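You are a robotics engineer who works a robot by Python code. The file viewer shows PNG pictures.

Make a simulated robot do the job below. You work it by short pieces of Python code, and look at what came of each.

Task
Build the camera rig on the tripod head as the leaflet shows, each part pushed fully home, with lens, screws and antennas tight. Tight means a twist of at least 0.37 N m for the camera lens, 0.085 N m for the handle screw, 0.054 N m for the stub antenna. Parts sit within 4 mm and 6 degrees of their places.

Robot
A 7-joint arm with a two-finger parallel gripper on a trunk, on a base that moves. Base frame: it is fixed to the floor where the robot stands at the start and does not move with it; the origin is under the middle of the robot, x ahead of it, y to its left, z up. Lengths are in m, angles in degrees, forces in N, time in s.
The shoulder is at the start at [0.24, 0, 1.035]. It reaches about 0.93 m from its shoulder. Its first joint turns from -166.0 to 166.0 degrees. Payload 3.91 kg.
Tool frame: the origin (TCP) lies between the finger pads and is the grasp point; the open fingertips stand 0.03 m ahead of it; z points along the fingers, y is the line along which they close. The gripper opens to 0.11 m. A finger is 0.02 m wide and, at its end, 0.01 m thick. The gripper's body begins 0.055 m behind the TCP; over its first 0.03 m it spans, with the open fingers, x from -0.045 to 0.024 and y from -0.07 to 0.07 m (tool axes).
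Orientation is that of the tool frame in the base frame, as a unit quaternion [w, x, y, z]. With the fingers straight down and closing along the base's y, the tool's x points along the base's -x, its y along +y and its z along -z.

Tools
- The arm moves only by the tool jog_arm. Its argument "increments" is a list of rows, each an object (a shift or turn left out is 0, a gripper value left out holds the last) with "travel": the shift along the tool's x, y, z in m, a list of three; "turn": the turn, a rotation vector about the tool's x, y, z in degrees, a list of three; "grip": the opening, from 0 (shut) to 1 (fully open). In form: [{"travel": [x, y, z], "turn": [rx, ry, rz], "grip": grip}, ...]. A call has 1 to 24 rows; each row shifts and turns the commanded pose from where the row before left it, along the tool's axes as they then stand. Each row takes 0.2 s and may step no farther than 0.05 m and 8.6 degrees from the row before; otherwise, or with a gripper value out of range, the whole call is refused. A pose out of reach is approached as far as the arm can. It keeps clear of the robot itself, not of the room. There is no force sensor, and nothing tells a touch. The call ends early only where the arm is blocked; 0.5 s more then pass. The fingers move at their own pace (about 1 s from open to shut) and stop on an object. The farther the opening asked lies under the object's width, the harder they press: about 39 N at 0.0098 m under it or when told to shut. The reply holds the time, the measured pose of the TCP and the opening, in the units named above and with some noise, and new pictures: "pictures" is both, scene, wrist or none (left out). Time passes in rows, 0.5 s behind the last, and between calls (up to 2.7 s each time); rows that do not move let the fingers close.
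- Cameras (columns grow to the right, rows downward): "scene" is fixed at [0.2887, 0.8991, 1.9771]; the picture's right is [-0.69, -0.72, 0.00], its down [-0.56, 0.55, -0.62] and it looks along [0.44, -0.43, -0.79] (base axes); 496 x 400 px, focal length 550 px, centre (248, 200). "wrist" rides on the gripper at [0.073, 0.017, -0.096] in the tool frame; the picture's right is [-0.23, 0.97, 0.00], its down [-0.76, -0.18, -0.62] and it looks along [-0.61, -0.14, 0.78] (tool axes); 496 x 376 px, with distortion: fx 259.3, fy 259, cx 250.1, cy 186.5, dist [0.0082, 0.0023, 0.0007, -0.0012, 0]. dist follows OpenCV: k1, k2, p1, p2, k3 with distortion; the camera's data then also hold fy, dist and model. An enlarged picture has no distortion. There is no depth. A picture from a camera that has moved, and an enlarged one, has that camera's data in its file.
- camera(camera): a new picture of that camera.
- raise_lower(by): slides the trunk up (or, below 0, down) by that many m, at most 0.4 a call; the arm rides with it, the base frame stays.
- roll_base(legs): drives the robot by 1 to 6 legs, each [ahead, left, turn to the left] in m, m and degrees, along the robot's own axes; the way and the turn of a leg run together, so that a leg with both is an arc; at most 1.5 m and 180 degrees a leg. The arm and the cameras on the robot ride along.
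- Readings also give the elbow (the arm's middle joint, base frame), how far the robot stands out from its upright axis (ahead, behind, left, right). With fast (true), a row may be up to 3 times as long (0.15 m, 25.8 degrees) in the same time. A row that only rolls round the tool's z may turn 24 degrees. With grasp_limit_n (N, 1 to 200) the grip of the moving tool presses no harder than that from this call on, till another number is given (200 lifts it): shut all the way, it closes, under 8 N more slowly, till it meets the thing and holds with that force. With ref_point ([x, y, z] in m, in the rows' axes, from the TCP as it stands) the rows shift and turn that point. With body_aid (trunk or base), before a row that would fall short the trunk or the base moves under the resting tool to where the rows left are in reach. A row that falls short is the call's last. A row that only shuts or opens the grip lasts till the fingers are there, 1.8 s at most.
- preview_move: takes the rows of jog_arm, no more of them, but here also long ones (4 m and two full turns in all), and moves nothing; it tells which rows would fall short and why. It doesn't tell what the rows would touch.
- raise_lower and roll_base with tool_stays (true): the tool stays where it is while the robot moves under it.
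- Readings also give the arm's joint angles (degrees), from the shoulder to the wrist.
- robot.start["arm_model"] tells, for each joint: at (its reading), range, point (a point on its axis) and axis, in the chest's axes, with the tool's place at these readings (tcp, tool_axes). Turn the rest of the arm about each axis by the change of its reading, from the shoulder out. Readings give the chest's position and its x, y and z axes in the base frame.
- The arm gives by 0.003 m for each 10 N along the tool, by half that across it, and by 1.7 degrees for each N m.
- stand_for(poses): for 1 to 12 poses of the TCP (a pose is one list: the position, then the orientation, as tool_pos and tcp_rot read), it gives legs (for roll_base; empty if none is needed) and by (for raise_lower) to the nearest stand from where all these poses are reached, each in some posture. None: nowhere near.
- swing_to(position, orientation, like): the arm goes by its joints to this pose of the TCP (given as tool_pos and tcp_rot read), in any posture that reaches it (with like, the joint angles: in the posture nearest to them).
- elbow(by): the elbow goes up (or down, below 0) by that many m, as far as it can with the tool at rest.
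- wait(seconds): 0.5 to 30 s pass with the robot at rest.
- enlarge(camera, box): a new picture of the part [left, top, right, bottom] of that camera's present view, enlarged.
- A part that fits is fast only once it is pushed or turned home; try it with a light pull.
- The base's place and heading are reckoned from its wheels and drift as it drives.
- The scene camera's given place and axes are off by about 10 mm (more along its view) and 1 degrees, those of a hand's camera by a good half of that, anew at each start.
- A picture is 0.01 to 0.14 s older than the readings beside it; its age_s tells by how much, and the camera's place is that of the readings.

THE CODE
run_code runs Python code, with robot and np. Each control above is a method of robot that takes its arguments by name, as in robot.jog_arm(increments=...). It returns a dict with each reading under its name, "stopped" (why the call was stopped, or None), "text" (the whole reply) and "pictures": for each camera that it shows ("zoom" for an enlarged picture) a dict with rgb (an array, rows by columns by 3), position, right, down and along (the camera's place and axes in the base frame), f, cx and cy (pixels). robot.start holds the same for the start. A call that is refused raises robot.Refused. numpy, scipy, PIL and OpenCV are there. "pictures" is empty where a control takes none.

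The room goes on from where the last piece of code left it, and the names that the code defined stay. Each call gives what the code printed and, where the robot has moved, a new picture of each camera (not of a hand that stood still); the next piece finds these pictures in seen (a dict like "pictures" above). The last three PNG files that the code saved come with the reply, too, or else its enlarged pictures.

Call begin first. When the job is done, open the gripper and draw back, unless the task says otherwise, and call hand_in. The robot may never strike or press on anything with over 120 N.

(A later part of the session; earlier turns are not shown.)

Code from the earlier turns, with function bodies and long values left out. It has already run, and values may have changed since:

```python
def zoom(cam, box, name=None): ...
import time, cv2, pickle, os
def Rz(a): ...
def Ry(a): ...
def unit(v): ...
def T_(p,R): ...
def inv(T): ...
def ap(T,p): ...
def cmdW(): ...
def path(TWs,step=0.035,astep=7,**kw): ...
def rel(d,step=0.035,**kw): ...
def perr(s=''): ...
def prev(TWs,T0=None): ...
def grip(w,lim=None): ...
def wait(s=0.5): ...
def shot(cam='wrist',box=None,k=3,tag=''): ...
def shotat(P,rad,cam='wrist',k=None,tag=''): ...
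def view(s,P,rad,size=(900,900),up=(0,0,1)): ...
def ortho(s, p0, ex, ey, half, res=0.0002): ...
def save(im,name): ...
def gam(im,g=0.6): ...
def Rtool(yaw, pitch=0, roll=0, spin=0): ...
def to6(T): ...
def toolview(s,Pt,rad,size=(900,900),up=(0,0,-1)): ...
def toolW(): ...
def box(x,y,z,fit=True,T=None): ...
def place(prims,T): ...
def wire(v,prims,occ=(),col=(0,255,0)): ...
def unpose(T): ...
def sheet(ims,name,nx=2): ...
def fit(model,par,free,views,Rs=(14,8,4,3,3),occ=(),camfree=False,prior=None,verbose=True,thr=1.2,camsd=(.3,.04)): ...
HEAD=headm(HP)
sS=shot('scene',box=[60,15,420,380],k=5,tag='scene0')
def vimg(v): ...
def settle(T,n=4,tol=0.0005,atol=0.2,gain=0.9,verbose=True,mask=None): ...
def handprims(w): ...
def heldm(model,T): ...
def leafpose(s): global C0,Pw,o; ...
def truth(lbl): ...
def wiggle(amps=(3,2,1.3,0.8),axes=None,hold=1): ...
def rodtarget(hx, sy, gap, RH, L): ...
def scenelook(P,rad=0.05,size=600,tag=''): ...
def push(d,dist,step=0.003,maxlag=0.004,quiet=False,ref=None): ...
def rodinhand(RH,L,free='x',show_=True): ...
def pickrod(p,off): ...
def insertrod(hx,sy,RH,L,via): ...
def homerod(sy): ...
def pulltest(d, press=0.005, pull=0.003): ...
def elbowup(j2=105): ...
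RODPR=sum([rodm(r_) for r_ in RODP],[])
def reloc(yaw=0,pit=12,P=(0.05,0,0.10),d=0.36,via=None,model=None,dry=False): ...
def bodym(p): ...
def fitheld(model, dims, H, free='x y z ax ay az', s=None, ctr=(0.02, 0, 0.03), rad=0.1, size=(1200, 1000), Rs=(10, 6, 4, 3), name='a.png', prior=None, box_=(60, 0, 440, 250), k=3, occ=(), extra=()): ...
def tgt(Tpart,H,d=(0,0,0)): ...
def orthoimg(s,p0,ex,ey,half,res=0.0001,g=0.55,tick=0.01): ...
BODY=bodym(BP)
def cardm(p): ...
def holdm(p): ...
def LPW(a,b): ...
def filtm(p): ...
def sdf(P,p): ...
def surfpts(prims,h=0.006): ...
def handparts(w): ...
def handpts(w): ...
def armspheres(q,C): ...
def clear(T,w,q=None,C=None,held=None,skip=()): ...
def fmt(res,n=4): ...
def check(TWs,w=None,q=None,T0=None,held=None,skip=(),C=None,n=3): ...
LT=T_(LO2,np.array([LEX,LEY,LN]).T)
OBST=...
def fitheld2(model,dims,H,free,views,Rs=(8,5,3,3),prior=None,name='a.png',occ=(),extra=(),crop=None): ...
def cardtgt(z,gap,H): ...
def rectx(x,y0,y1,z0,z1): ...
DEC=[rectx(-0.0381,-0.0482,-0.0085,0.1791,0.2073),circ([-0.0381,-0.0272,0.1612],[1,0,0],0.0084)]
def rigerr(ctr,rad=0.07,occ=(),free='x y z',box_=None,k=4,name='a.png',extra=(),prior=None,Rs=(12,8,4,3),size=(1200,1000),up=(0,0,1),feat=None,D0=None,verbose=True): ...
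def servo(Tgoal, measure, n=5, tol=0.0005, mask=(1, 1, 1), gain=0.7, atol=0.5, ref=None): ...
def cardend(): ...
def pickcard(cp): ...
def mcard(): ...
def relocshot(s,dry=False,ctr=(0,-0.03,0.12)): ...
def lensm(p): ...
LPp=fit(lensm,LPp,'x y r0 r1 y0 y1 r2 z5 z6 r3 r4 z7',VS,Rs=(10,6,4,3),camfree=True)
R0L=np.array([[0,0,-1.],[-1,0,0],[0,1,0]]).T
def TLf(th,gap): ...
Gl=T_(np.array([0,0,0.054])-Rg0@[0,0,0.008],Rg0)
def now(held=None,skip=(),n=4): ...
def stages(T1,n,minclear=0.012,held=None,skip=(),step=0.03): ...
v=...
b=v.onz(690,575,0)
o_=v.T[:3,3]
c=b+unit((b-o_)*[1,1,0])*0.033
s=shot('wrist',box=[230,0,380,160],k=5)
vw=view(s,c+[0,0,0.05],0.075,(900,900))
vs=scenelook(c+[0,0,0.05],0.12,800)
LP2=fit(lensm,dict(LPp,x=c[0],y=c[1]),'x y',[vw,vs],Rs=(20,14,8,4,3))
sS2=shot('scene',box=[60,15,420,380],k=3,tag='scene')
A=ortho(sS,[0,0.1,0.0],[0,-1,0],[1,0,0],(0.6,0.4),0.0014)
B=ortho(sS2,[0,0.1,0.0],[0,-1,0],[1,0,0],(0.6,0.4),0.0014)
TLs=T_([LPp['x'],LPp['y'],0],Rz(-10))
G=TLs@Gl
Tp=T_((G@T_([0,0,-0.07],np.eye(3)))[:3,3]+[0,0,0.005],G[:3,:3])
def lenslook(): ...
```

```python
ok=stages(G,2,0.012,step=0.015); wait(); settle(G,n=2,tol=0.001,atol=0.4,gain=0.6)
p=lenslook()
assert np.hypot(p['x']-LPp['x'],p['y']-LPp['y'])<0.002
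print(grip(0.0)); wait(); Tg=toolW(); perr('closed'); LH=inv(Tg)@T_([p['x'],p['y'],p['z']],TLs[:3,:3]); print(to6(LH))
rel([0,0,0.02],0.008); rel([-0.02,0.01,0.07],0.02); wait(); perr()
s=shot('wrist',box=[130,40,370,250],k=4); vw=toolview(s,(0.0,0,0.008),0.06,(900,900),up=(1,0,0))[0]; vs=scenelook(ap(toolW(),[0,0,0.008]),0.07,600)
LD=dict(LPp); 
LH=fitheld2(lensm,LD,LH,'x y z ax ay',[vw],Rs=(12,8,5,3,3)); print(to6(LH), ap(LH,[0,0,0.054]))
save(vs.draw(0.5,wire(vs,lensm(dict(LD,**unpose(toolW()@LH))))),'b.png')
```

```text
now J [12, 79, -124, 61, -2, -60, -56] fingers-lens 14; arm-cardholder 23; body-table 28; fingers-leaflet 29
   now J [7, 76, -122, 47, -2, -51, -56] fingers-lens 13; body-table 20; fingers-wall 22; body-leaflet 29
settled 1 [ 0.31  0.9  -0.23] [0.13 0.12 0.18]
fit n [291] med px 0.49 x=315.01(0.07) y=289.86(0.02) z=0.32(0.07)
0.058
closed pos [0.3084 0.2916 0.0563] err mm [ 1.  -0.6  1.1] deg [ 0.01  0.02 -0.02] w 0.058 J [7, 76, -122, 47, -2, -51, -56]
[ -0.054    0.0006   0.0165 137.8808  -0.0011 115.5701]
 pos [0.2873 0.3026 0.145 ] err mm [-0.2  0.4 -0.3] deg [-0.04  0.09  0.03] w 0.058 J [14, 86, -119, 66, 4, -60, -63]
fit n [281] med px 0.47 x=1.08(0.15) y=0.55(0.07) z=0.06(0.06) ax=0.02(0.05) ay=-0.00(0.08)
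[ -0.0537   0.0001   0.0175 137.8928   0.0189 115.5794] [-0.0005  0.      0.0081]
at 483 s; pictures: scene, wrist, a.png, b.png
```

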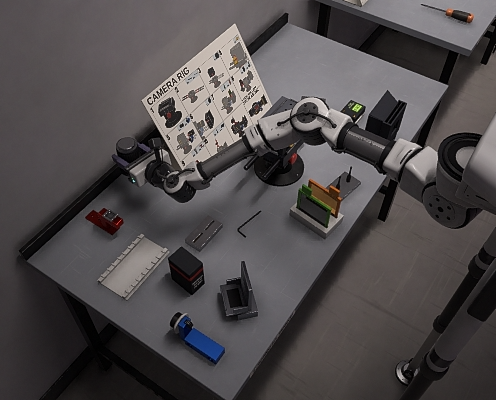

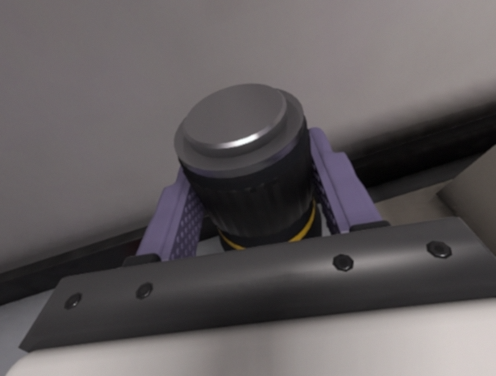

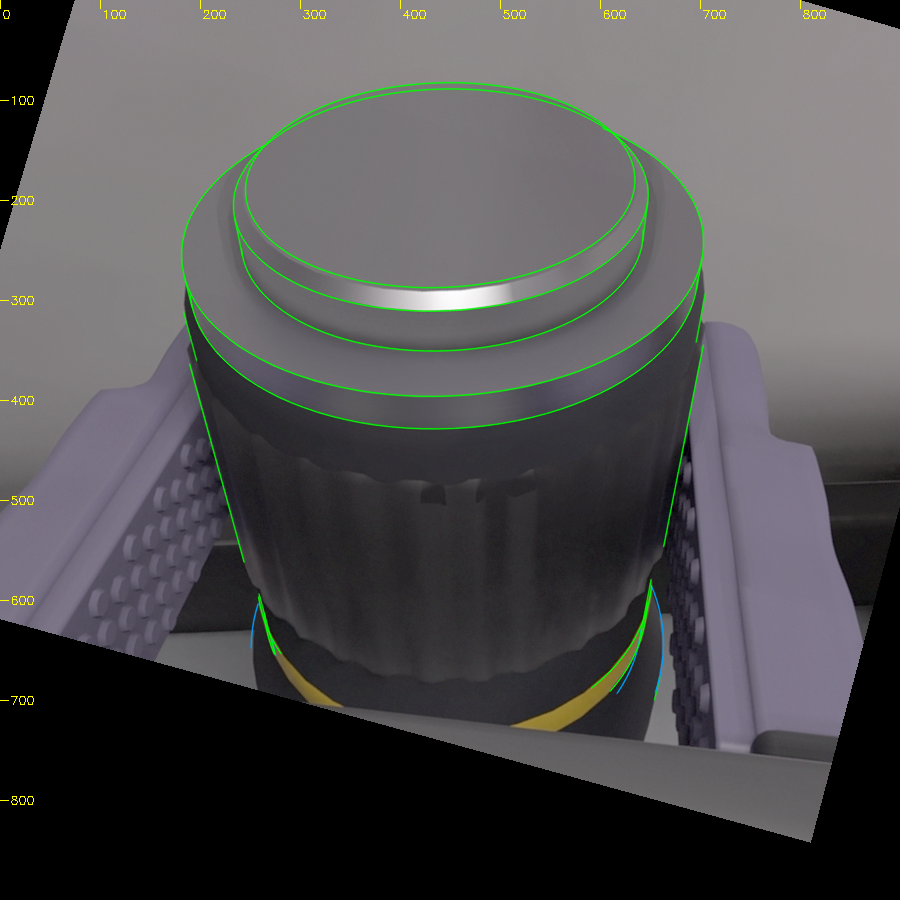

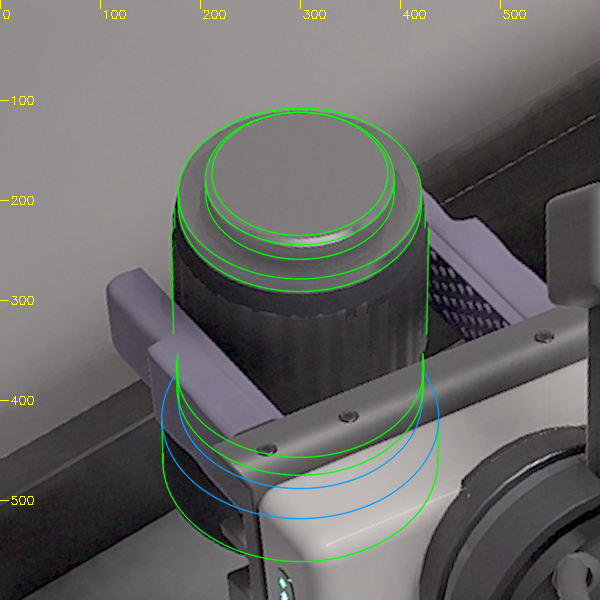

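```python
OBST.pop('lens')
heldl=surfpts(place(lensm(dict(LPp,x=0,y=0,z=0)),LH),0.006)
P2=[T_([0.14,0.32,0.26],Rtool(0,65,0,180)),T_([0.08,0.30,0.33],Rtool(0,45,0,-90)),T_([0.04,0.2,0.36],Rtool(0,20)),T_([0.0,0.0,0.37],Rtool(-60,0,0)),TLf(-25,0.04)@inv(LH)]
P2[-1]=T_(P2[-1][:3,3]+[0,0,0.13],P2[-1][:3,:3])
P3=[TLf(-25,0.03)@inv(LH),TLf(-50,0.015)@inv(LH),TLf(-50,0)@inv(LH),TLf(-25,0)@inv(LH),TLf(0,0)@inv(LH),TLf(30,0)@inv(LH),TLf(40,0)@inv(LH)]
check(P2+P3,0.06,held=heldl,skip=(('held','body'),))
print(prev(P2)); print(prev(P2+P3))
```

```text
-> [0.14 0.32 0.26] [32, 107, -109, 109, 29, -65, -75] margin 17 | fingers-leaflet 39; body-leaflet 41; held-leaflet 58
  -> [0.08 0.3  0.33] [39, 90, -77, 113, 53, -88, -19] margin 18 | arm-body 158; arm-cards 180; arm-matte 193
  -> [0.04 0.2  0.36] [40, 79, -55, 105, 68, -115, 51] margin 0 | arm-body 125; arm-matte 141; arm-cards 141
  -> [0.   0.   0.37] [52, 78, -46, 91, 74, -133, 88] margin -18 | arm-matte 106; arm-body 128; arm-cards 145
  -> [-0.003 -0.136  0.309] [70, 64, -47, 104, 50, -112, 97] margin -16 | arm-matte 62; fingers-body 77; arm-body 160
  -> [-0.003 -0.126  0.179] [76, 50, -57, 108, 39, -102, 94] margin 4 | cam-body 19; arm-matte 23; fingers-rods 27
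  -> [-0.006 -0.111  0.177] [87, 33, -60, 120, 31, -80, 89] margin 17 | cam-body 14; body-body 22; fingers-rods 25
  -> [-0.006 -0.096  0.177] [86, 32, -61, 122, 29, -81, 90] margin 25 | body-body 8; cam-body 16; held-head 18
  -> [-0.003 -0.096  0.179] [74, 48, -58, 111, 38, -104, 97] margin 11 | body-body 8; cam-body 14; held-head 18
  -> [ 0.    -0.096  0.18 ] [63, 60, -58, 93, 46, -121, 97] margin -6 | body-body 8; held-head 18; fingers-body 19
  -> [ 0.004 -0.096  0.179] [50, 70, -63, 66, 51, -135, 90] margin -20 | body-body 8; cam-body 15; held-head 18
  -> [ 0.005 -0.096  0.178] [45, 73, -66, 55, 51, -138, 85] margin -23 | body-body 8; cam-body 14; held-head 18
every row is in reach
every row is in reach
at 483 s; pictures: scene, wrist
```

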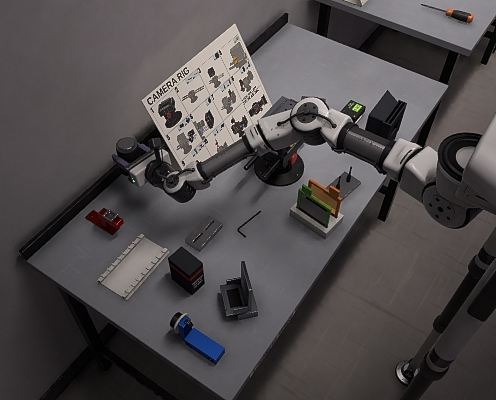

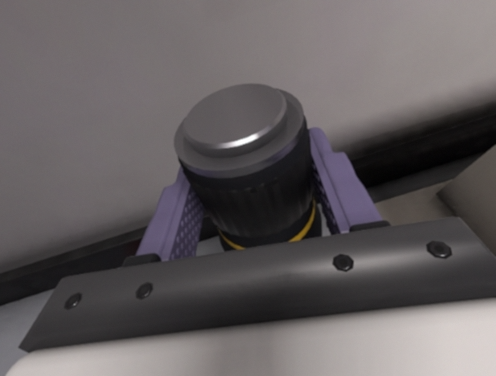

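```python
sk=(('held','body'),)
for T in P2:
    path([T],0.035,6); now(heldl,sk)
wait(); check(P3,0.06,held=heldl,skip=sk); print(prev(P3))
LH2=fitheld(lensm,LD,LH,'x y z ax ay',ctr=(0,0,0.008),rad=0.06,size=(900,900),box_=(130,40,370,250),k=4)
```

```text
now J [32, 108, -110, 109, 30, -64, -74] arm-body 182; arm-plate 193; arm-battery 200; arm-cards 215
   now J [39, 92, -78, 113, 53, -86, -19] arm-body 166; arm-cards 189; arm-matte 200; arm-filters 220
   now J [48, 94, -68, 105, 82, -99, 55] arm-matte 198; arm-body 203; arm-cards 230; arm-filters 244
   now J [66, 105, -78, 91, 106, -102, 88] arm-body 238; arm-matte 258; arm-cards 277; arm-filters 299
   now J [86, 98, -81, 104, 82, -77, 112] arm-body 174; arm-cards 227; arm-matte 238; arm-head 266
  -> [-0.003 -0.126  0.179] [86, 89, -93, 108, 68, -69, 118] margin 27 | cam-body 19; fingers-rods 27; held-head 37
  -> [-0.006 -0.111  0.177] [98, 77, -95, 120, 42, -52, 129] margin 27 | cam-body 14; body-body 22; fingers-rods 25
  -> [-0.006 -0.096  0.177] [97, 77, -96, 122, 40, -54, 131] margin 25 | body-body 8; cam-body 16; held-head 18
  -> [-0.003 -0.096  0.179] [85, 89, -93, 111, 67, -70, 122] margin 27 | body-body 8; cam-body 14; held-head 18
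  -> [ 0.    -0.096  0.18 ] [71, 94, -95, 93, 85, -88, 112] margin 27 | body-body 8; held-head 18; fingers-body 19
  -> [ 0.004 -0.096  0.179] [53, 95, -103, 66, 95, -111, 98] margin 4 | body-body 8; cam-body 15; held-head 18
  -> [ 0.005 -0.096  0.178] [46, 93, -106, 55, 96, -119, 92] margin -4 | body-body 8; cam-body 14; held-head 18
every row is in reach
fit n [281] med px 0.46 x=0.01(0.15) y=0.02(0.07) z=-0.05(0.06) ax=0.01(0.05) ay=0.04(0.09)
at 497 s; pictures: scene, wrist, a.png
```

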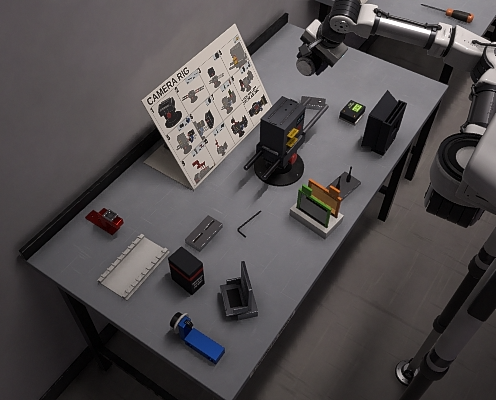

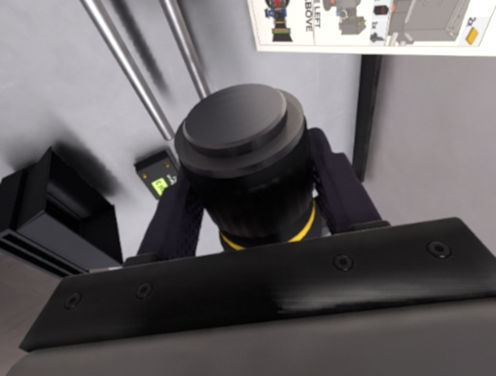

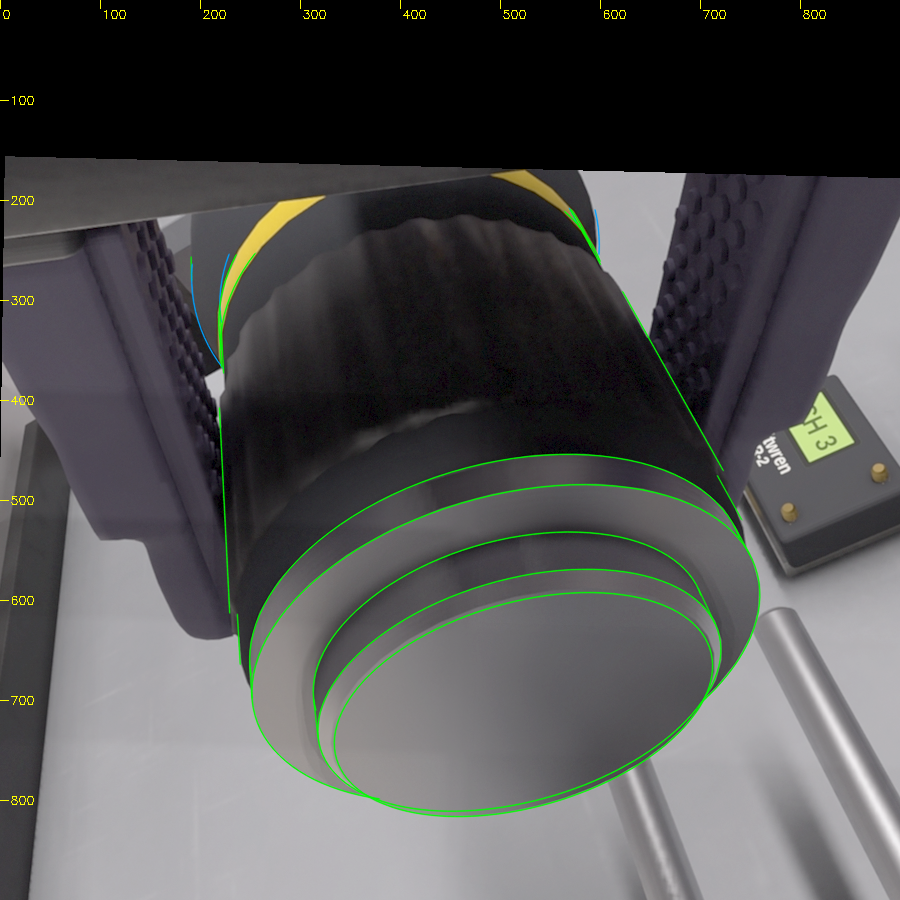

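```python
P3=[TLf(-25,0.04)@inv(LH),TLf(-50,0.04)@inv(LH),TLf(-78,0.04)@inv(LH)]
check(P3+[TLf(-78,0)@inv(LH)],0.06,held=heldl,skip=sk); print(prev(P3+[TLf(-78,0)@inv(LH)]+[TLf(t,0)@inv(LH) for t in (-50,-25,0,20)]))
for T in P3:
    stages(T,2,0.02,heldl,sk,0.02)
wait(); settle(P3[-1],n=2,tol=0.001,atol=0.3,gain=0.6)
def mlens(name='a.png',free='x y z'):
    lp=lensm(dict(LD,**unpose(toolW()@LH)))
    return rigerr([-0.01,-0.075,0.172],0.075,occ=lp,extra=lp,feat=BODY+DEC+HEAD+RODPR,box_=[90,0,410,200],k=4,name=name,Rs=(14,8,5,3),free=free)
D=mlens(); print(unpose(inv(D)@toolW()@LH@T_([0,0,0.096],(Ry(-78)@R0L).T)))
```

```text
-> [-0.003 -0.136  0.179] [87, 89, -93, 106, 69, -68, 116] margin 27 | cam-body 19; fingers-rods 27; held-rods 39
  -> [-0.006 -0.136  0.177] [99, 77, -95, 117, 45, -50, 124] margin 30 | cam-body 14; fingers-rods 25; cam-cards 38
  -> [-0.008 -0.136  0.174] [111, 54, -98, 118, 17, -28, 126] margin 28 | cam-body 17; body-matte 18; fingers-rods 20
  -> [-0.008 -0.096  0.174] [111, 49, -100, 123, 12, -33, 126] margin 24 | body-body 13; held-head 18; fingers-head 20
every row is in reach
   now J [86, 92, -87, 106, 74, -73, 114] fingers-body 69; body-body 75; arm-body 113; arm-cards 170
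   now J [87, 87, -92, 106, 67, -70, 116] cam-body 22; fingers-rods 31; held-rods 41; held-head 47
   now J [93, 81, -92, 112, 56, -61, 119] cam-body 16; fingers-rods 27; held-rods 41; held-head 46
   now J [99, 75, -94, 117, 44, -51, 123] cam-body 16; fingers-rods 27; held-rods 38; cam-cards 38
   now J [105, 64, -96, 118, 30, -40, 123] cam-body 22; fingers-rods 25; cam-cards 30; body-matte 37
   now J [112, 52, -98, 117, 19, -27, 122] body-matte 17; fingers-rods 22; arm-matte 25; cam-cards 29
settled 1 [0.09 0.35 0.81] [-0.12 -0.02 -0.05]
fit n [34] med px 1.19 x=0.02(0.46) y=0.37(0.18) z=-0.58(0.39)
{'x': np.float64(-0.0001422574691629225), 'y': np.float64(-0.09670358775706231), 'z': np.float64(0.17184794860368965), 'az': np.float64(0.047562367470104706), 'ay': np.float64(0.01914185895455265), 'ax': np.float64(0.11763591436511421)}
at 506 s; pictures: scene, wrist, a.png
```

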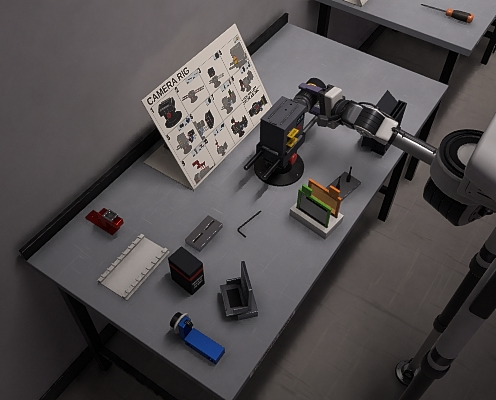

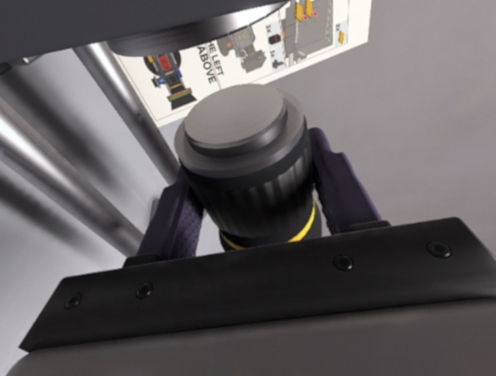

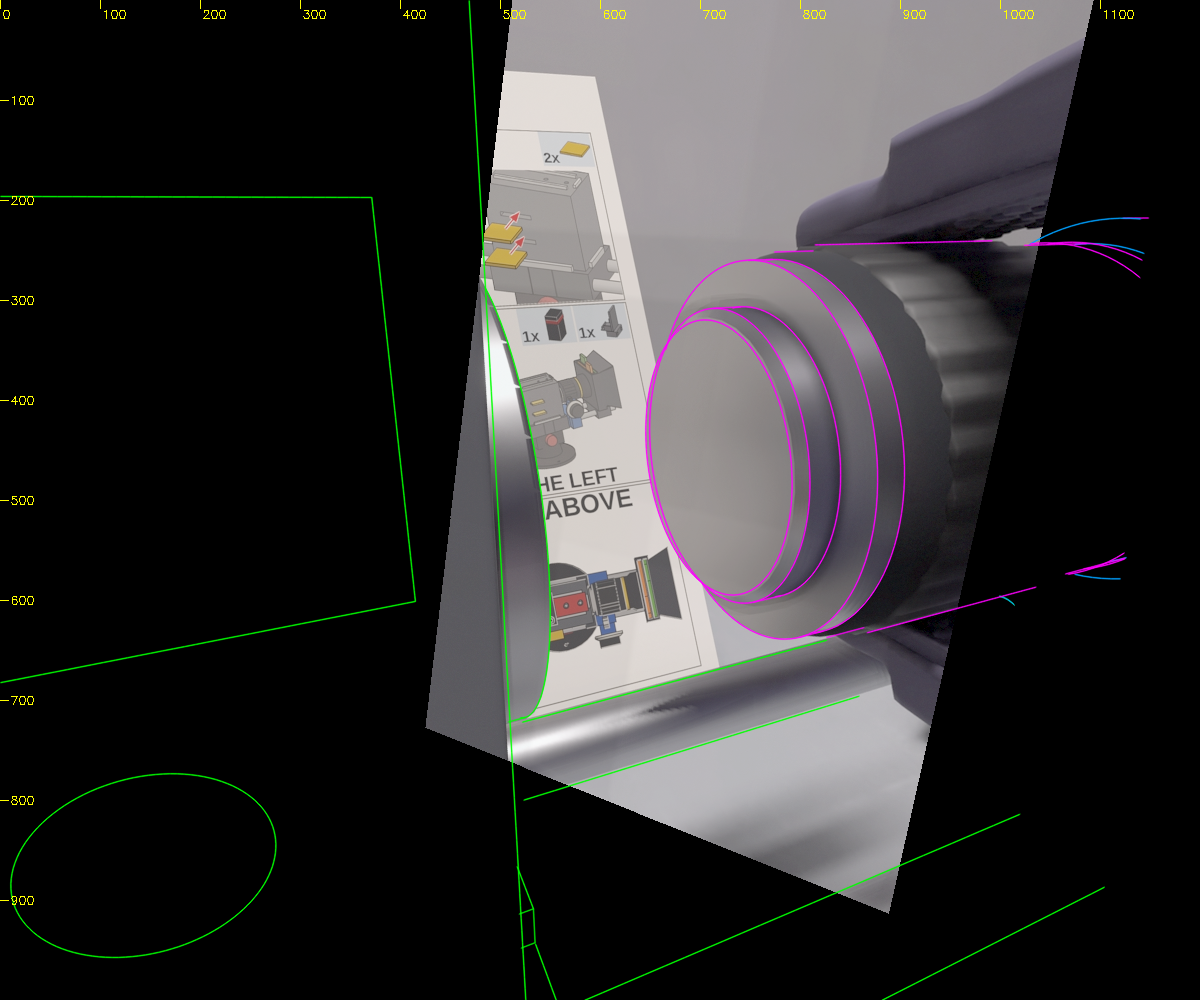

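```python
tipL=ap(LH,[0,0,0.096])
path([TLf(-78,0.0095)@inv(LH)],0.008); wait()
def mlens(name='a.png',free='x y z'):
    lp=lensm(dict(LD,**unpose(toolW()@LH)))
    return rigerr([-0.03,-0.06,0.172],0.055,occ=lp,extra=lp,feat=BODY+DEC+HEAD+RODPR,box_=[0,0,496,200],k=3,name=name,Rs=(20,14,8,5,3),free=free,prior={'x':0.7,'y':1,'z':1})
D=servo(TLf(-78,0.009)@inv(LH),mlens,mask=np.array([1,0,1]),ref=tipL,n=4,tol=0.0006)
```

```text
fit n [86] med px 0.63 x=-1.21(0.05) y=1.06(0.03) z=0.15(0.03)
  servo 0 err mm [0.92 1.27 1.48] [-0.11 -0.01 -0.08]
fit n [87] med px 0.63 x=-0.59(0.05) y=1.16(0.03) z=0.40(0.03)
  servo 1 err mm [-0.2   0.8   1.28] [-0.13  0.01 -0.11]
fit n [89] med px 0.50 x=-1.11(0.05) y=1.24(0.03) z=0.56(0.03)
  servo 2 err mm [0.19 0.07 0.02] [-0.16  0.05 -0.04]
at 510 s; pictures: scene, wrist, a.png
```

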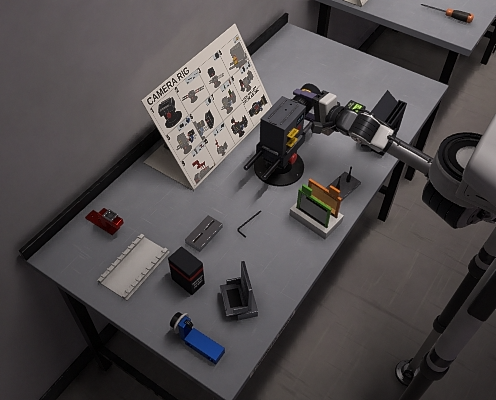

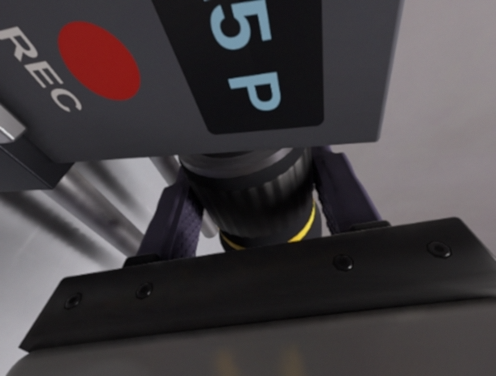

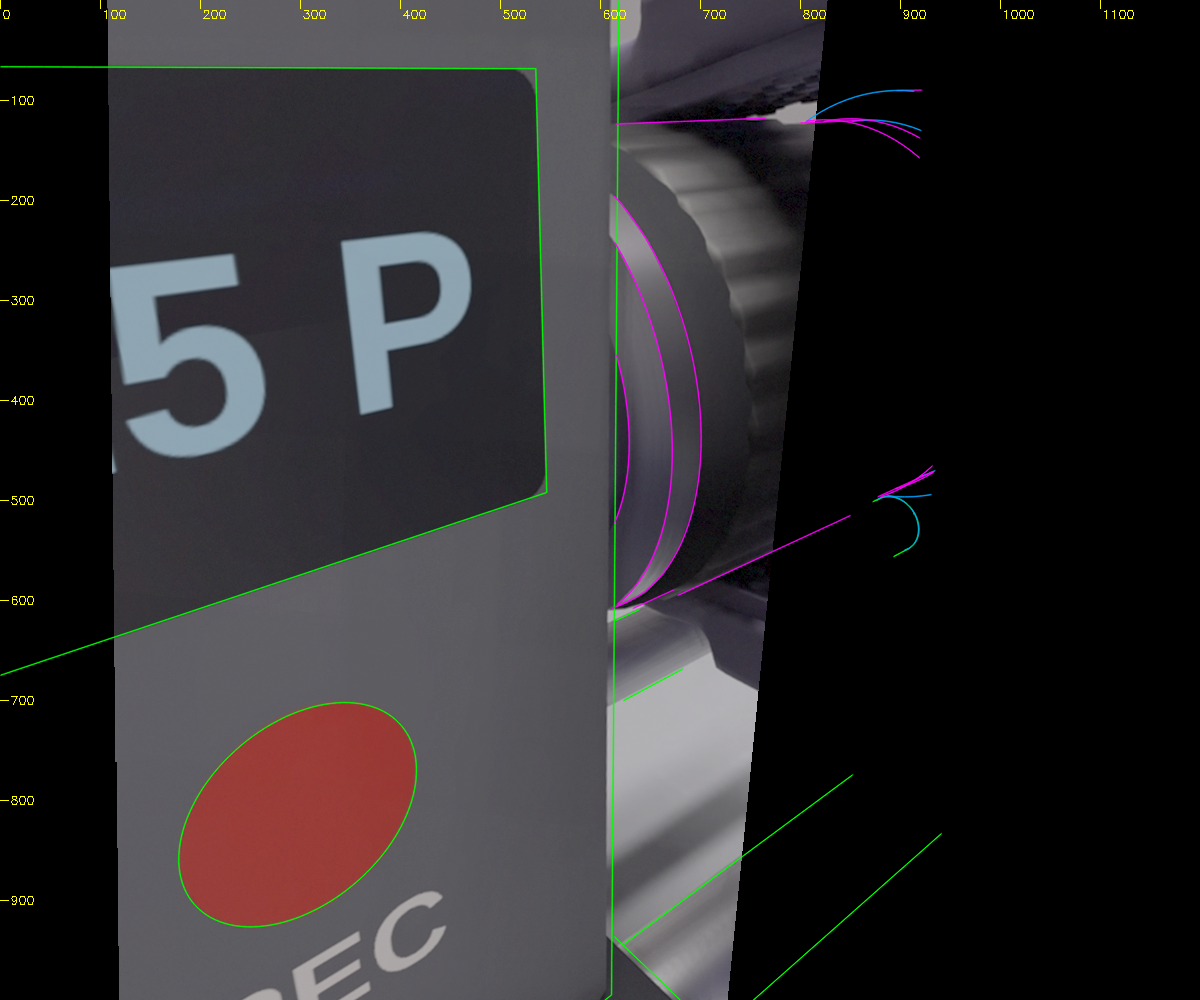

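```python
def lensstate(lbl=''):
    M=toolW()@LH; C=cmdW()@LH
    th=np.degrees(np.arctan2(-M[0,0],-M[2,0])); thc=np.degrees(np.arctan2(-C[0,0],-C[2,0]))
    f=ap(M,[0,0,0.09]); fc=ap(C,[0,0,0.09])
    print(lbl,'th %.2f (cmd %.2f)'%(th,thc),'flange',(f*1000).round(1),'cmd',(fc*1000).round(1),'axis',np.degrees(M[[0,2],2]).round(2)); return th,f
lensstate()
for i in range(8):
    rel([0,0.0015,0]); th,f=lensstate()
    if (cmdW()[1,3]-toolW()[1,3])>0.003: break
D=mlens()
```

```text
th -78.05 (cmd -78.00) flange [ -1.3 -69.8 172.5] cmd [  0.5 -70.  173.9] axis [-0.04  0.16]
 th -78.01 (cmd -78.00) flange [ -2.2 -68.3 173.3] cmd [  0.5 -68.5 173.9] axis [-0.06  0.12]
 th -78.04 (cmd -78.00) flange [ -1.3 -66.6 172.5] cmd [  0.5 -67.  173.9] axis [-0.1   0.15]
 th -77.87 (cmd -78.00) flange [ -1.4 -64.5 172.5] cmd [  0.5 -65.5 173.9] axis [0.06 0.04]
 th -77.88 (cmd -78.00) flange [ -1.4 -64.4 172.6] cmd [  0.5 -64.  173.9] axis [ 0.02 -0.04]
 th -77.74 (cmd -78.00) flange [ -1.6 -62.4 172.4] cmd [  0.5 -62.5 173.9] axis [-0.07 -0.17]
 th -77.78 (cmd -78.00) flange [ -1.2 -61.6 171.7] cmd [  0.5 -61.  173.9] axis [-0.02 -0.01]
 th -77.77 (cmd -78.00) flange [ -1.3 -61.8 171.7] cmd [  0.5 -59.5 173.9] axis [ 0.06 -0.08]
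 th -77.76 (cmd -78.00) flange [ -1.3 -61.8 171.5] cmd [  0.5 -58.  173.9] axis [ 0.07 -0.08]
fit n [91] med px 0.46 x=-1.08(0.05) y=0.87(0.04) z=0.08(0.03)
at 514 s; pictures: scene, wrist, a.png
```

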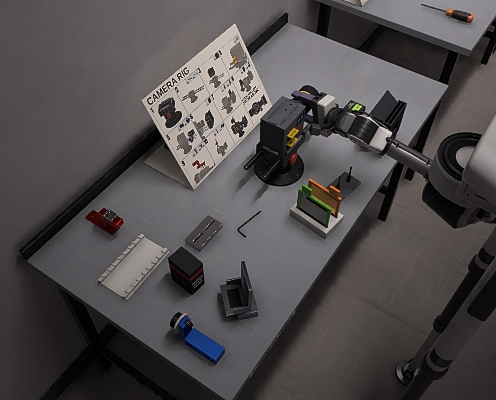

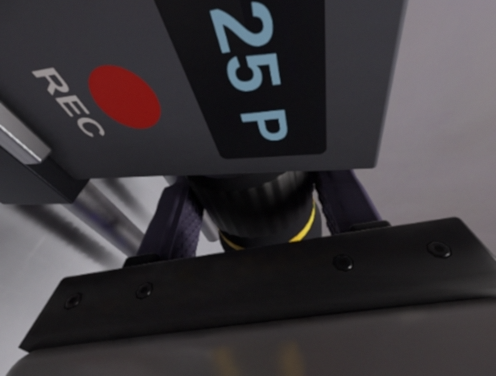

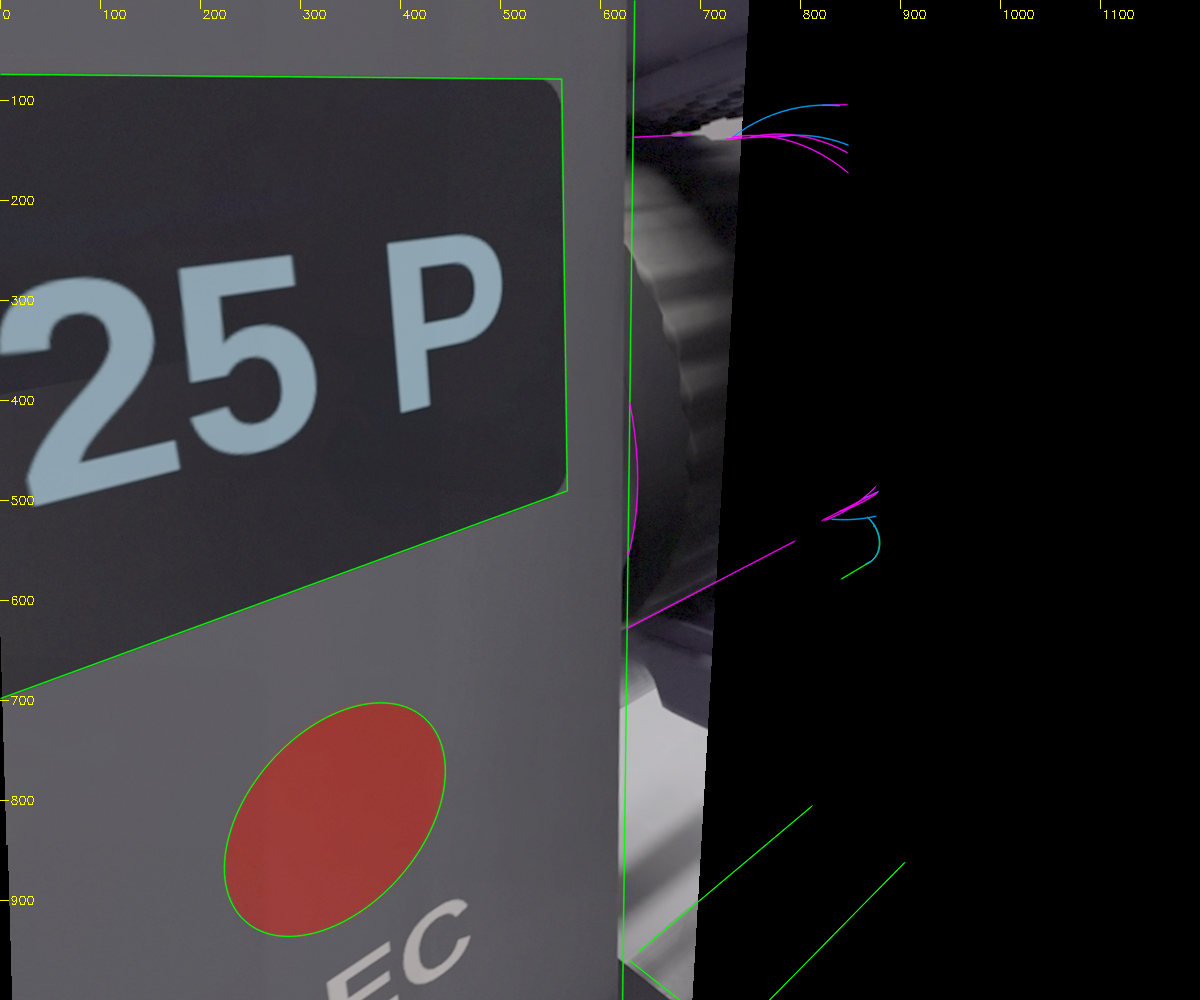

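```python
LOFF=np.array([0.0,0.0022,0.0010])
def lensgo(th,step=2):
    path([T_(LOFF,np.eye(3))@TLf(th,0)@inv(LH)],0.004,step)
lensgo(-78); lensstate()
th0=-78
for t in np.arange(-75,-29,3):
    lensgo(t); th,f=lensstate()
    if t-th>0.7: break
```

```text
th -77.76 (cmd -78.00) flange [ -1.3 -61.8 171.6] cmd [  0.  -59.8 173. ] axis [ 0.04 -0.03]
 th -74.84 (cmd -75.00) flange [ -1.3 -61.6 171.3] cmd [ -0.  -59.8 173. ] axis [ 0.04 -0.04]
 th -71.94 (cmd -72.00) flange [ -0.5 -61.9 172.3] cmd [  0.  -59.8 173. ] axis [ 0.06 -0.1 ]
 th -68.97 (cmd -69.00) flange [ -1.  -61.6 172.6] cmd [  0.  -59.8 173. ] axis [ 0.01 -0.03]
 th -65.95 (cmd -66.00) flange [ -1.3 -61.6 172.1] cmd [  0.  -59.8 173. ] axis [ 0.05 -0.08]
 th -62.96 (cmd -63.00) flange [ -1.6 -60.8 171.5] cmd [  0.  -59.8 173. ] axis [ 0.01 -0.02]
 th -60.09 (cmd -60.00) flange [ -0.9 -62.  172.2] cmd [  0.  -59.8 173. ] axis [ 0.04 -0.01]
 th -56.80 (cmd -57.00) flange [ -1.2 -61.7 171.9] cmd [  0.  -59.8 173. ] axis [ 0.03 -0.03]
 th -53.76 (cmd -54.00) flange [ -0.6 -62.2 172. ] cmd [ -0.  -59.8 173. ] axis [ 0.04 -0.03]
 th -50.82 (cmd -51.00) flange [ -0.8 -61.8 172.4] cmd [  0.  -59.8 173. ] axis [ 0.02 -0.03]
 th -47.95 (cmd -48.00) flange [ -0.8 -61.8 172.2] cmd [  0.  -59.8 173. ] axis [-0.02 -0.03]
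 th -45.17 (cmd -45.00) flange [ -0.6 -61.9 172.6] cmd [  0.  -59.8 173. ] axis [0.06 0.02]
 th -41.69 (cmd -42.00) flange [ -0.8 -61.5 171.9] cmd [  0.  -59.8 173. ] axis [ 0.01 -0.  ]
 th -38.95 (cmd -39.00) flange [ -0.9 -61.6 171.6] cmd [  0.  -59.8 173. ] axis [ 0.08 -0.04]
 th -36.18 (cmd -36.00) flange [ -0.6 -62.1 172.1] cmd [  0.  -59.8 173. ] axis [0.02 0.01]
 th -33.05 (cmd -33.00) flange [ -0.9 -61.9 172. ] cmd [  0.  -59.8 173. ] axis [0.05 0.01]
 th -30.10 (cmd -30.00) flange [ -0.3 -61.7 172.4] cmd [ -0.  -59.8 173. ] axis [ 0.03 -0.02]
at 525 s; pictures: scene, wrist
```

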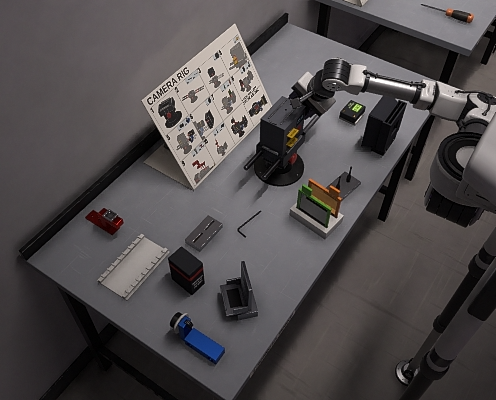

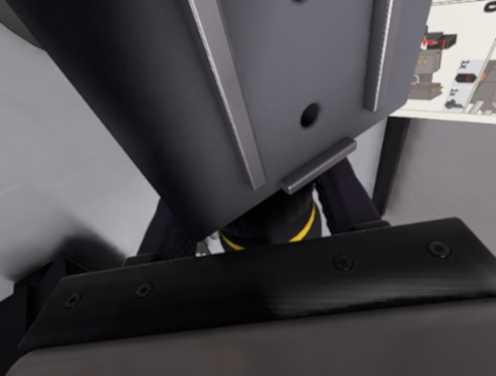

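```python
now(heldl,sk)
print(prev([TLf(t,0)@inv(LH) for t in (-10,10,20,30)]))
for t in np.arange(-27,19,3):
    lensgo(t); th,f=lensstate()
    if t-th>0.6: break
now(heldl,sk)
```

```text
now J [87, 77, -87, 114, 57, -76, 119] body-body 7; cam-body 16; held-head 19; fingers-body 20
every row is in reach
 th -27.01 (cmd -27.00) flange [ -0.3 -61.8 171.7] cmd [  0.  -59.8 173. ] axis [ 0.04 -0.04]
 th -23.98 (cmd -24.00) flange [ -0.4 -61.6 172.2] cmd [ -0.  -59.8 173. ] axis [0.04 0.02]
 th -21.05 (cmd -21.00) flange [ -0.5 -61.8 171.8] cmd [  0.  -59.8 173. ] axis [0.06 0.05]
 th -18.12 (cmd -18.00) flange [ -0.9 -61.5 172.4] cmd [  0.  -59.8 173. ] axis [ 0.13 -0.  ]
 th -14.98 (cmd -15.00) flange [ -0.6 -61.  172.3] cmd [  0.  -59.8 173. ] axis [ 0.09 -0.03]
 th -12.26 (cmd -12.00) flange [ -1.3 -61.8 172.1] cmd [ -0.  -59.8 173. ] axis [ 0.11 -0.03]
 th -9.17 (cmd -9.00) flange [ -0.9 -60.6 171.8] cmd [  0.  -59.8 173. ] axis [ 0.11 -0.04]
 th -6.67 (cmd -6.00) flange [  0.6 -60.9 172.2] cmd [  0.  -59.8 173. ] axis [0.08 0.04]
   now J [75, 84, -86, 99, 73, -92, 113] body-body 9; held-head 18; fingers-body 19; cam-body 24
at 530 s; pictures: scene, wrist
```

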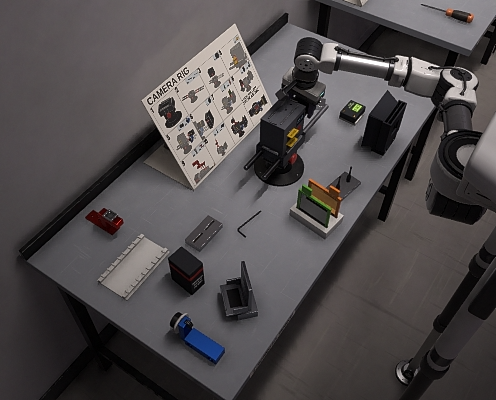

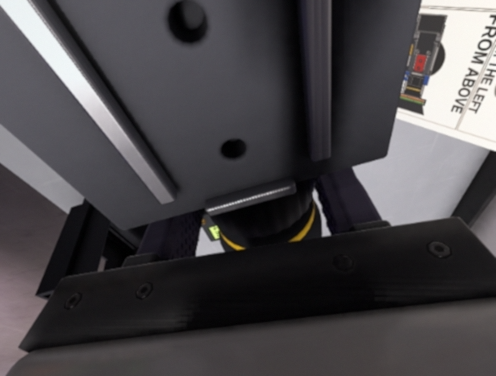

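```python
for t in np.arange(-5.5,6,0.5):
    lensgo(t); th,f=lensstate()
    if t-th>1.3: break
wait(1.0); lensstate('held')
```

```text
th -5.98 (cmd -5.50) flange [  0.4 -61.1 172.3] cmd [ -0.  -59.8 173. ] axis [ 0.1  -0.06]
 th -5.06 (cmd -5.00) flange [  0.1 -61.  172.1] cmd [ -0.  -59.8 173. ] axis [ 0.07 -0.06]
 th -4.87 (cmd -4.50) flange [  0.  -61.  172.3] cmd [  0.  -59.8 173. ] axis [ 0.07 -0.07]
 th -4.83 (cmd -4.00) flange [  0.  -60.9 172.2] cmd [ -0.  -59.8 173. ] axis [ 0.07 -0.05]
 th -3.83 (cmd -3.50) flange [ -0.1 -61.3 172.3] cmd [  0.  -59.8 173. ] axis [ 0.01 -0.04]
 th -3.61 (cmd -3.00) flange [  0.  -60.9 171.9] cmd [ -0.  -59.8 173. ] axis [ 0.02 -0.04]
 th -2.92 (cmd -2.50) flange [  0.3 -61.1 172.2] cmd [  0.  -59.8 173. ] axis [0.05 0.03]
 th -2.40 (cmd -2.00) flange [ -0.2 -62.1 171.5] cmd [  0.  -59.8 173. ] axis [ 0.07 -0.05]
 th -2.23 (cmd -1.50) flange [ -0.2 -62.1 171.5] cmd [  0.  -59.8 173. ] axis [ 0.02 -0.08]
 th -1.42 (cmd -1.00) flange [ -0.4 -61.7 171.4] cmd [  0.  -59.8 173. ] axis [ 0.06 -0.05]
 th -1.38 (cmd -0.50) flange [ -0.4 -61.9 171.5] cmd [  0.  -59.8 173. ] axis [ 0.12 -0.02]
 th -0.62 (cmd 0.00) flange [  0.1 -62.  171.5] cmd [  0.  -59.8 173. ] axis [0.06 0.05]
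 th -0.12 (cmd 0.50) flange [  0.2 -61.8 171.6] cmd [ -0.  -59.8 173. ] axis [ 0.09 -0.06]
 th 0.72 (cmd 1.00) flange [ -0.  -61.6 171.1] cmd [ -0.  -59.8 173. ] axis [ 0.05 -0.03]
 th 0.73 (cmd 1.50) flange [ -0.1 -61.6 170.9] cmd [  0.  -59.8 173. ] axis [ 0.05 -0.07]
 th 1.36 (cmd 2.00) flange [  0.1 -61.6 171.3] cmd [  0.  -59.8 173. ] axis [0.09 0.06]
 th 1.78 (cmd 2.50) flange [  0.5 -60.5 172.1] cmd [  0.  -59.8 173. ] axis [ 0.09 -0.08]
 th 2.40 (cmd 3.00) flange [  0.3 -60.8 172.5] cmd [  0.  -59.8 173. ] axis [-0.01 -0.02]
 th 3.17 (cmd 3.50) flange [  0.3 -60.9 172.4] cmd [  0.  -59.8 173. ] axis [ 0.1  -0.15]
 th 3.25 (cmd 4.00) flange [  0.2 -61.  172.4] cmd [  0.  -59.8 173. ] axis [ 0.1  -0.18]
 th 3.87 (cmd 4.50) flange [  0.3 -61.5 172.6] cmd [ -0.  -59.8 173. ] axis [ 0.12 -0.12]
 th 4.61 (cmd 5.00) flange [  0.3 -61.  172.9] cmd [  0.  -59.8 173. ] axis [ 0.09 -0.07]
 th 4.67 (cmd 5.50) flange [  0.2 -60.9 172.8] cmd [  0.  -59.8 173. ] axis [ 0.12 -0.08]
held th 4.67 (cmd 5.50) flange [  0.3 -61.1 172.8] cmd [  0.  -59.8 173. ] axis [ 0.14 -0.08]
at 540 s; pictures: scene, wrist
```

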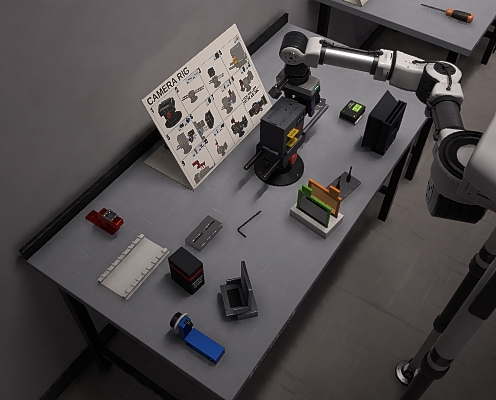

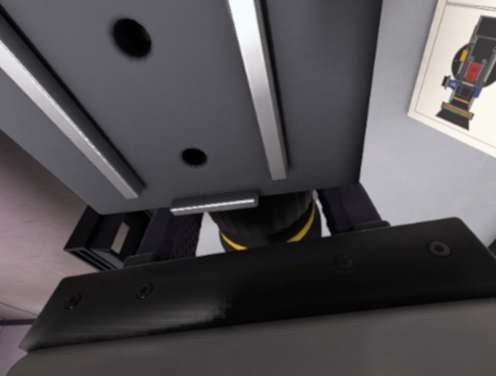

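```python
def lenspic():
    z=zoom('wrist',[205,180,325,270]); return gam(cv2.resize(z['rgb'],None,fx=1.5,fy=1.5),0.35)
im0=lenspic()
for t in np.arange(7,29,1.5):
    lensgo(t); th,f=lensstate()
    if t-th>1.3: break
im1=lenspic(); sheet([im0,im1],'a.png'); now(heldl,sk)
```

```text
th 6.48 (cmd 7.00) flange [  0.1 -60.7 173. ] cmd [  0.  -59.8 173. ] axis [ 0.08 -0.1 ]
 th 7.95 (cmd 8.50) flange [  0.5 -60.8 173.6] cmd [  0.  -59.8 173. ] axis [0.12 0.11]
 th 9.31 (cmd 10.00) flange [  0.4 -61.  172.8] cmd [  0.  -59.8 173. ] axis [0.02 0.05]
 th 11.10 (cmd 11.50) flange [ -0.5 -61.4 173.8] cmd [  0.  -59.8 173. ] axis [0.07 0.07]
 th 12.28 (cmd 13.00) flange [  0.4 -61.3 173. ] cmd [  0.  -59.8 173. ] axis [0.11 0.02]
 th 13.84 (cmd 14.50) flange [ -0.4 -60.8 173.4] cmd [  0.  -59.8 173. ] axis [ 0.11 -0.  ]
 th 15.42 (cmd 16.00) flange [ -0.3 -61.1 172.8] cmd [ -0.  -59.8 173. ] axis [ 0.15 -0.03]
 th 16.19 (cmd 17.50) flange [ -0.2 -61.2 173.9] cmd [  0.  -59.8 173. ] axis [ 0.22 -0.05]
   now J [62, 90, -95, 79, 86, -104, 106] body-body 8; fingers-body 19; held-head 20; cam-body 21
at 544 s; pictures: scene, wrist, a.png
```

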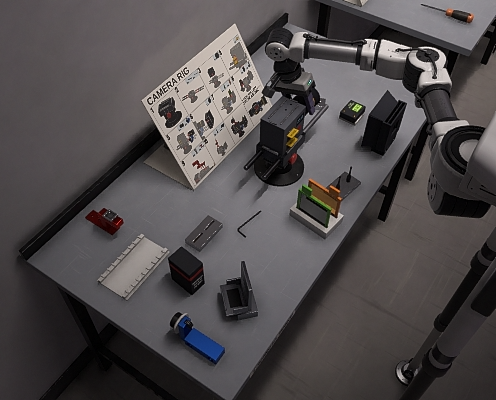

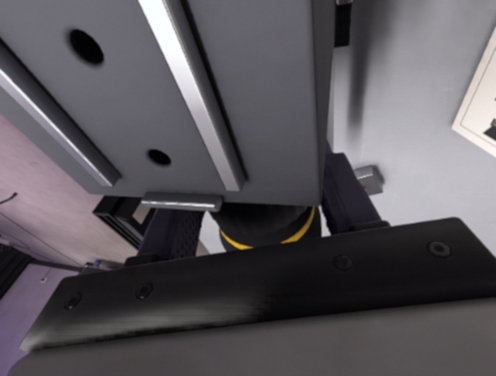

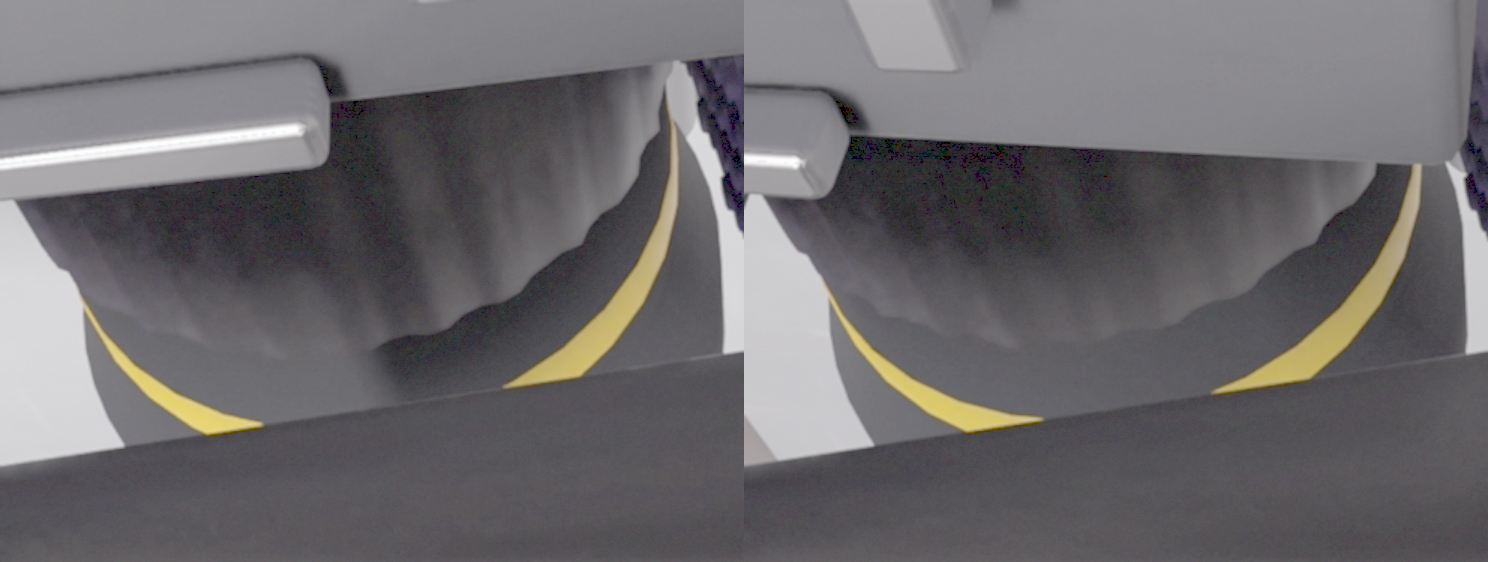

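```python
wait(0.5); lensstate('held'); lensgo(18.0); th,f=lensstate(); 
if 18-th<1.5: lensgo(18.5); th,f=lensstate()
im2=lenspic(); lensgo(th); lensstate('relaxed')
LOFF=np.array([0,0.0005,0.0013]); lensgo(th); lensstate()
pulltest([0,1,0],0.002,0.003); lensstate()
sheet([im1,im2],'a.png')
```

```text
held th 16.22 (cmd 17.50) flange [ -0.1 -60.9 173.8] cmd [  0.  -59.8 173. ] axis [ 0.14 -0.05]
 th 16.47 (cmd 18.00) flange [ -0.1 -61.3 173.4] cmd [  0.  -59.8 173. ] axis [ 0.12 -0.12]
relaxed th 16.45 (cmd 16.47) flange [ -0.2 -61.3 173.3] cmd [  0.  -59.8 173. ] axis [ 0.17 -0.06]
 th 16.45 (cmd 16.47) flange [ -0.2 -61.3 173.3] cmd [  0.  -61.5 173.3] axis [ 0.17 -0.06]
pulltest: pressed 0.0 pulled -0.1 pressed 0.1 rest -0.1
 th 16.43 (cmd 16.47) flange [ -0.1 -61.4 173.5] cmd [  0.  -61.3 173.3] axis [ 0.17 -0.07]
at 548 s; pictures: scene, wrist, a.png
```

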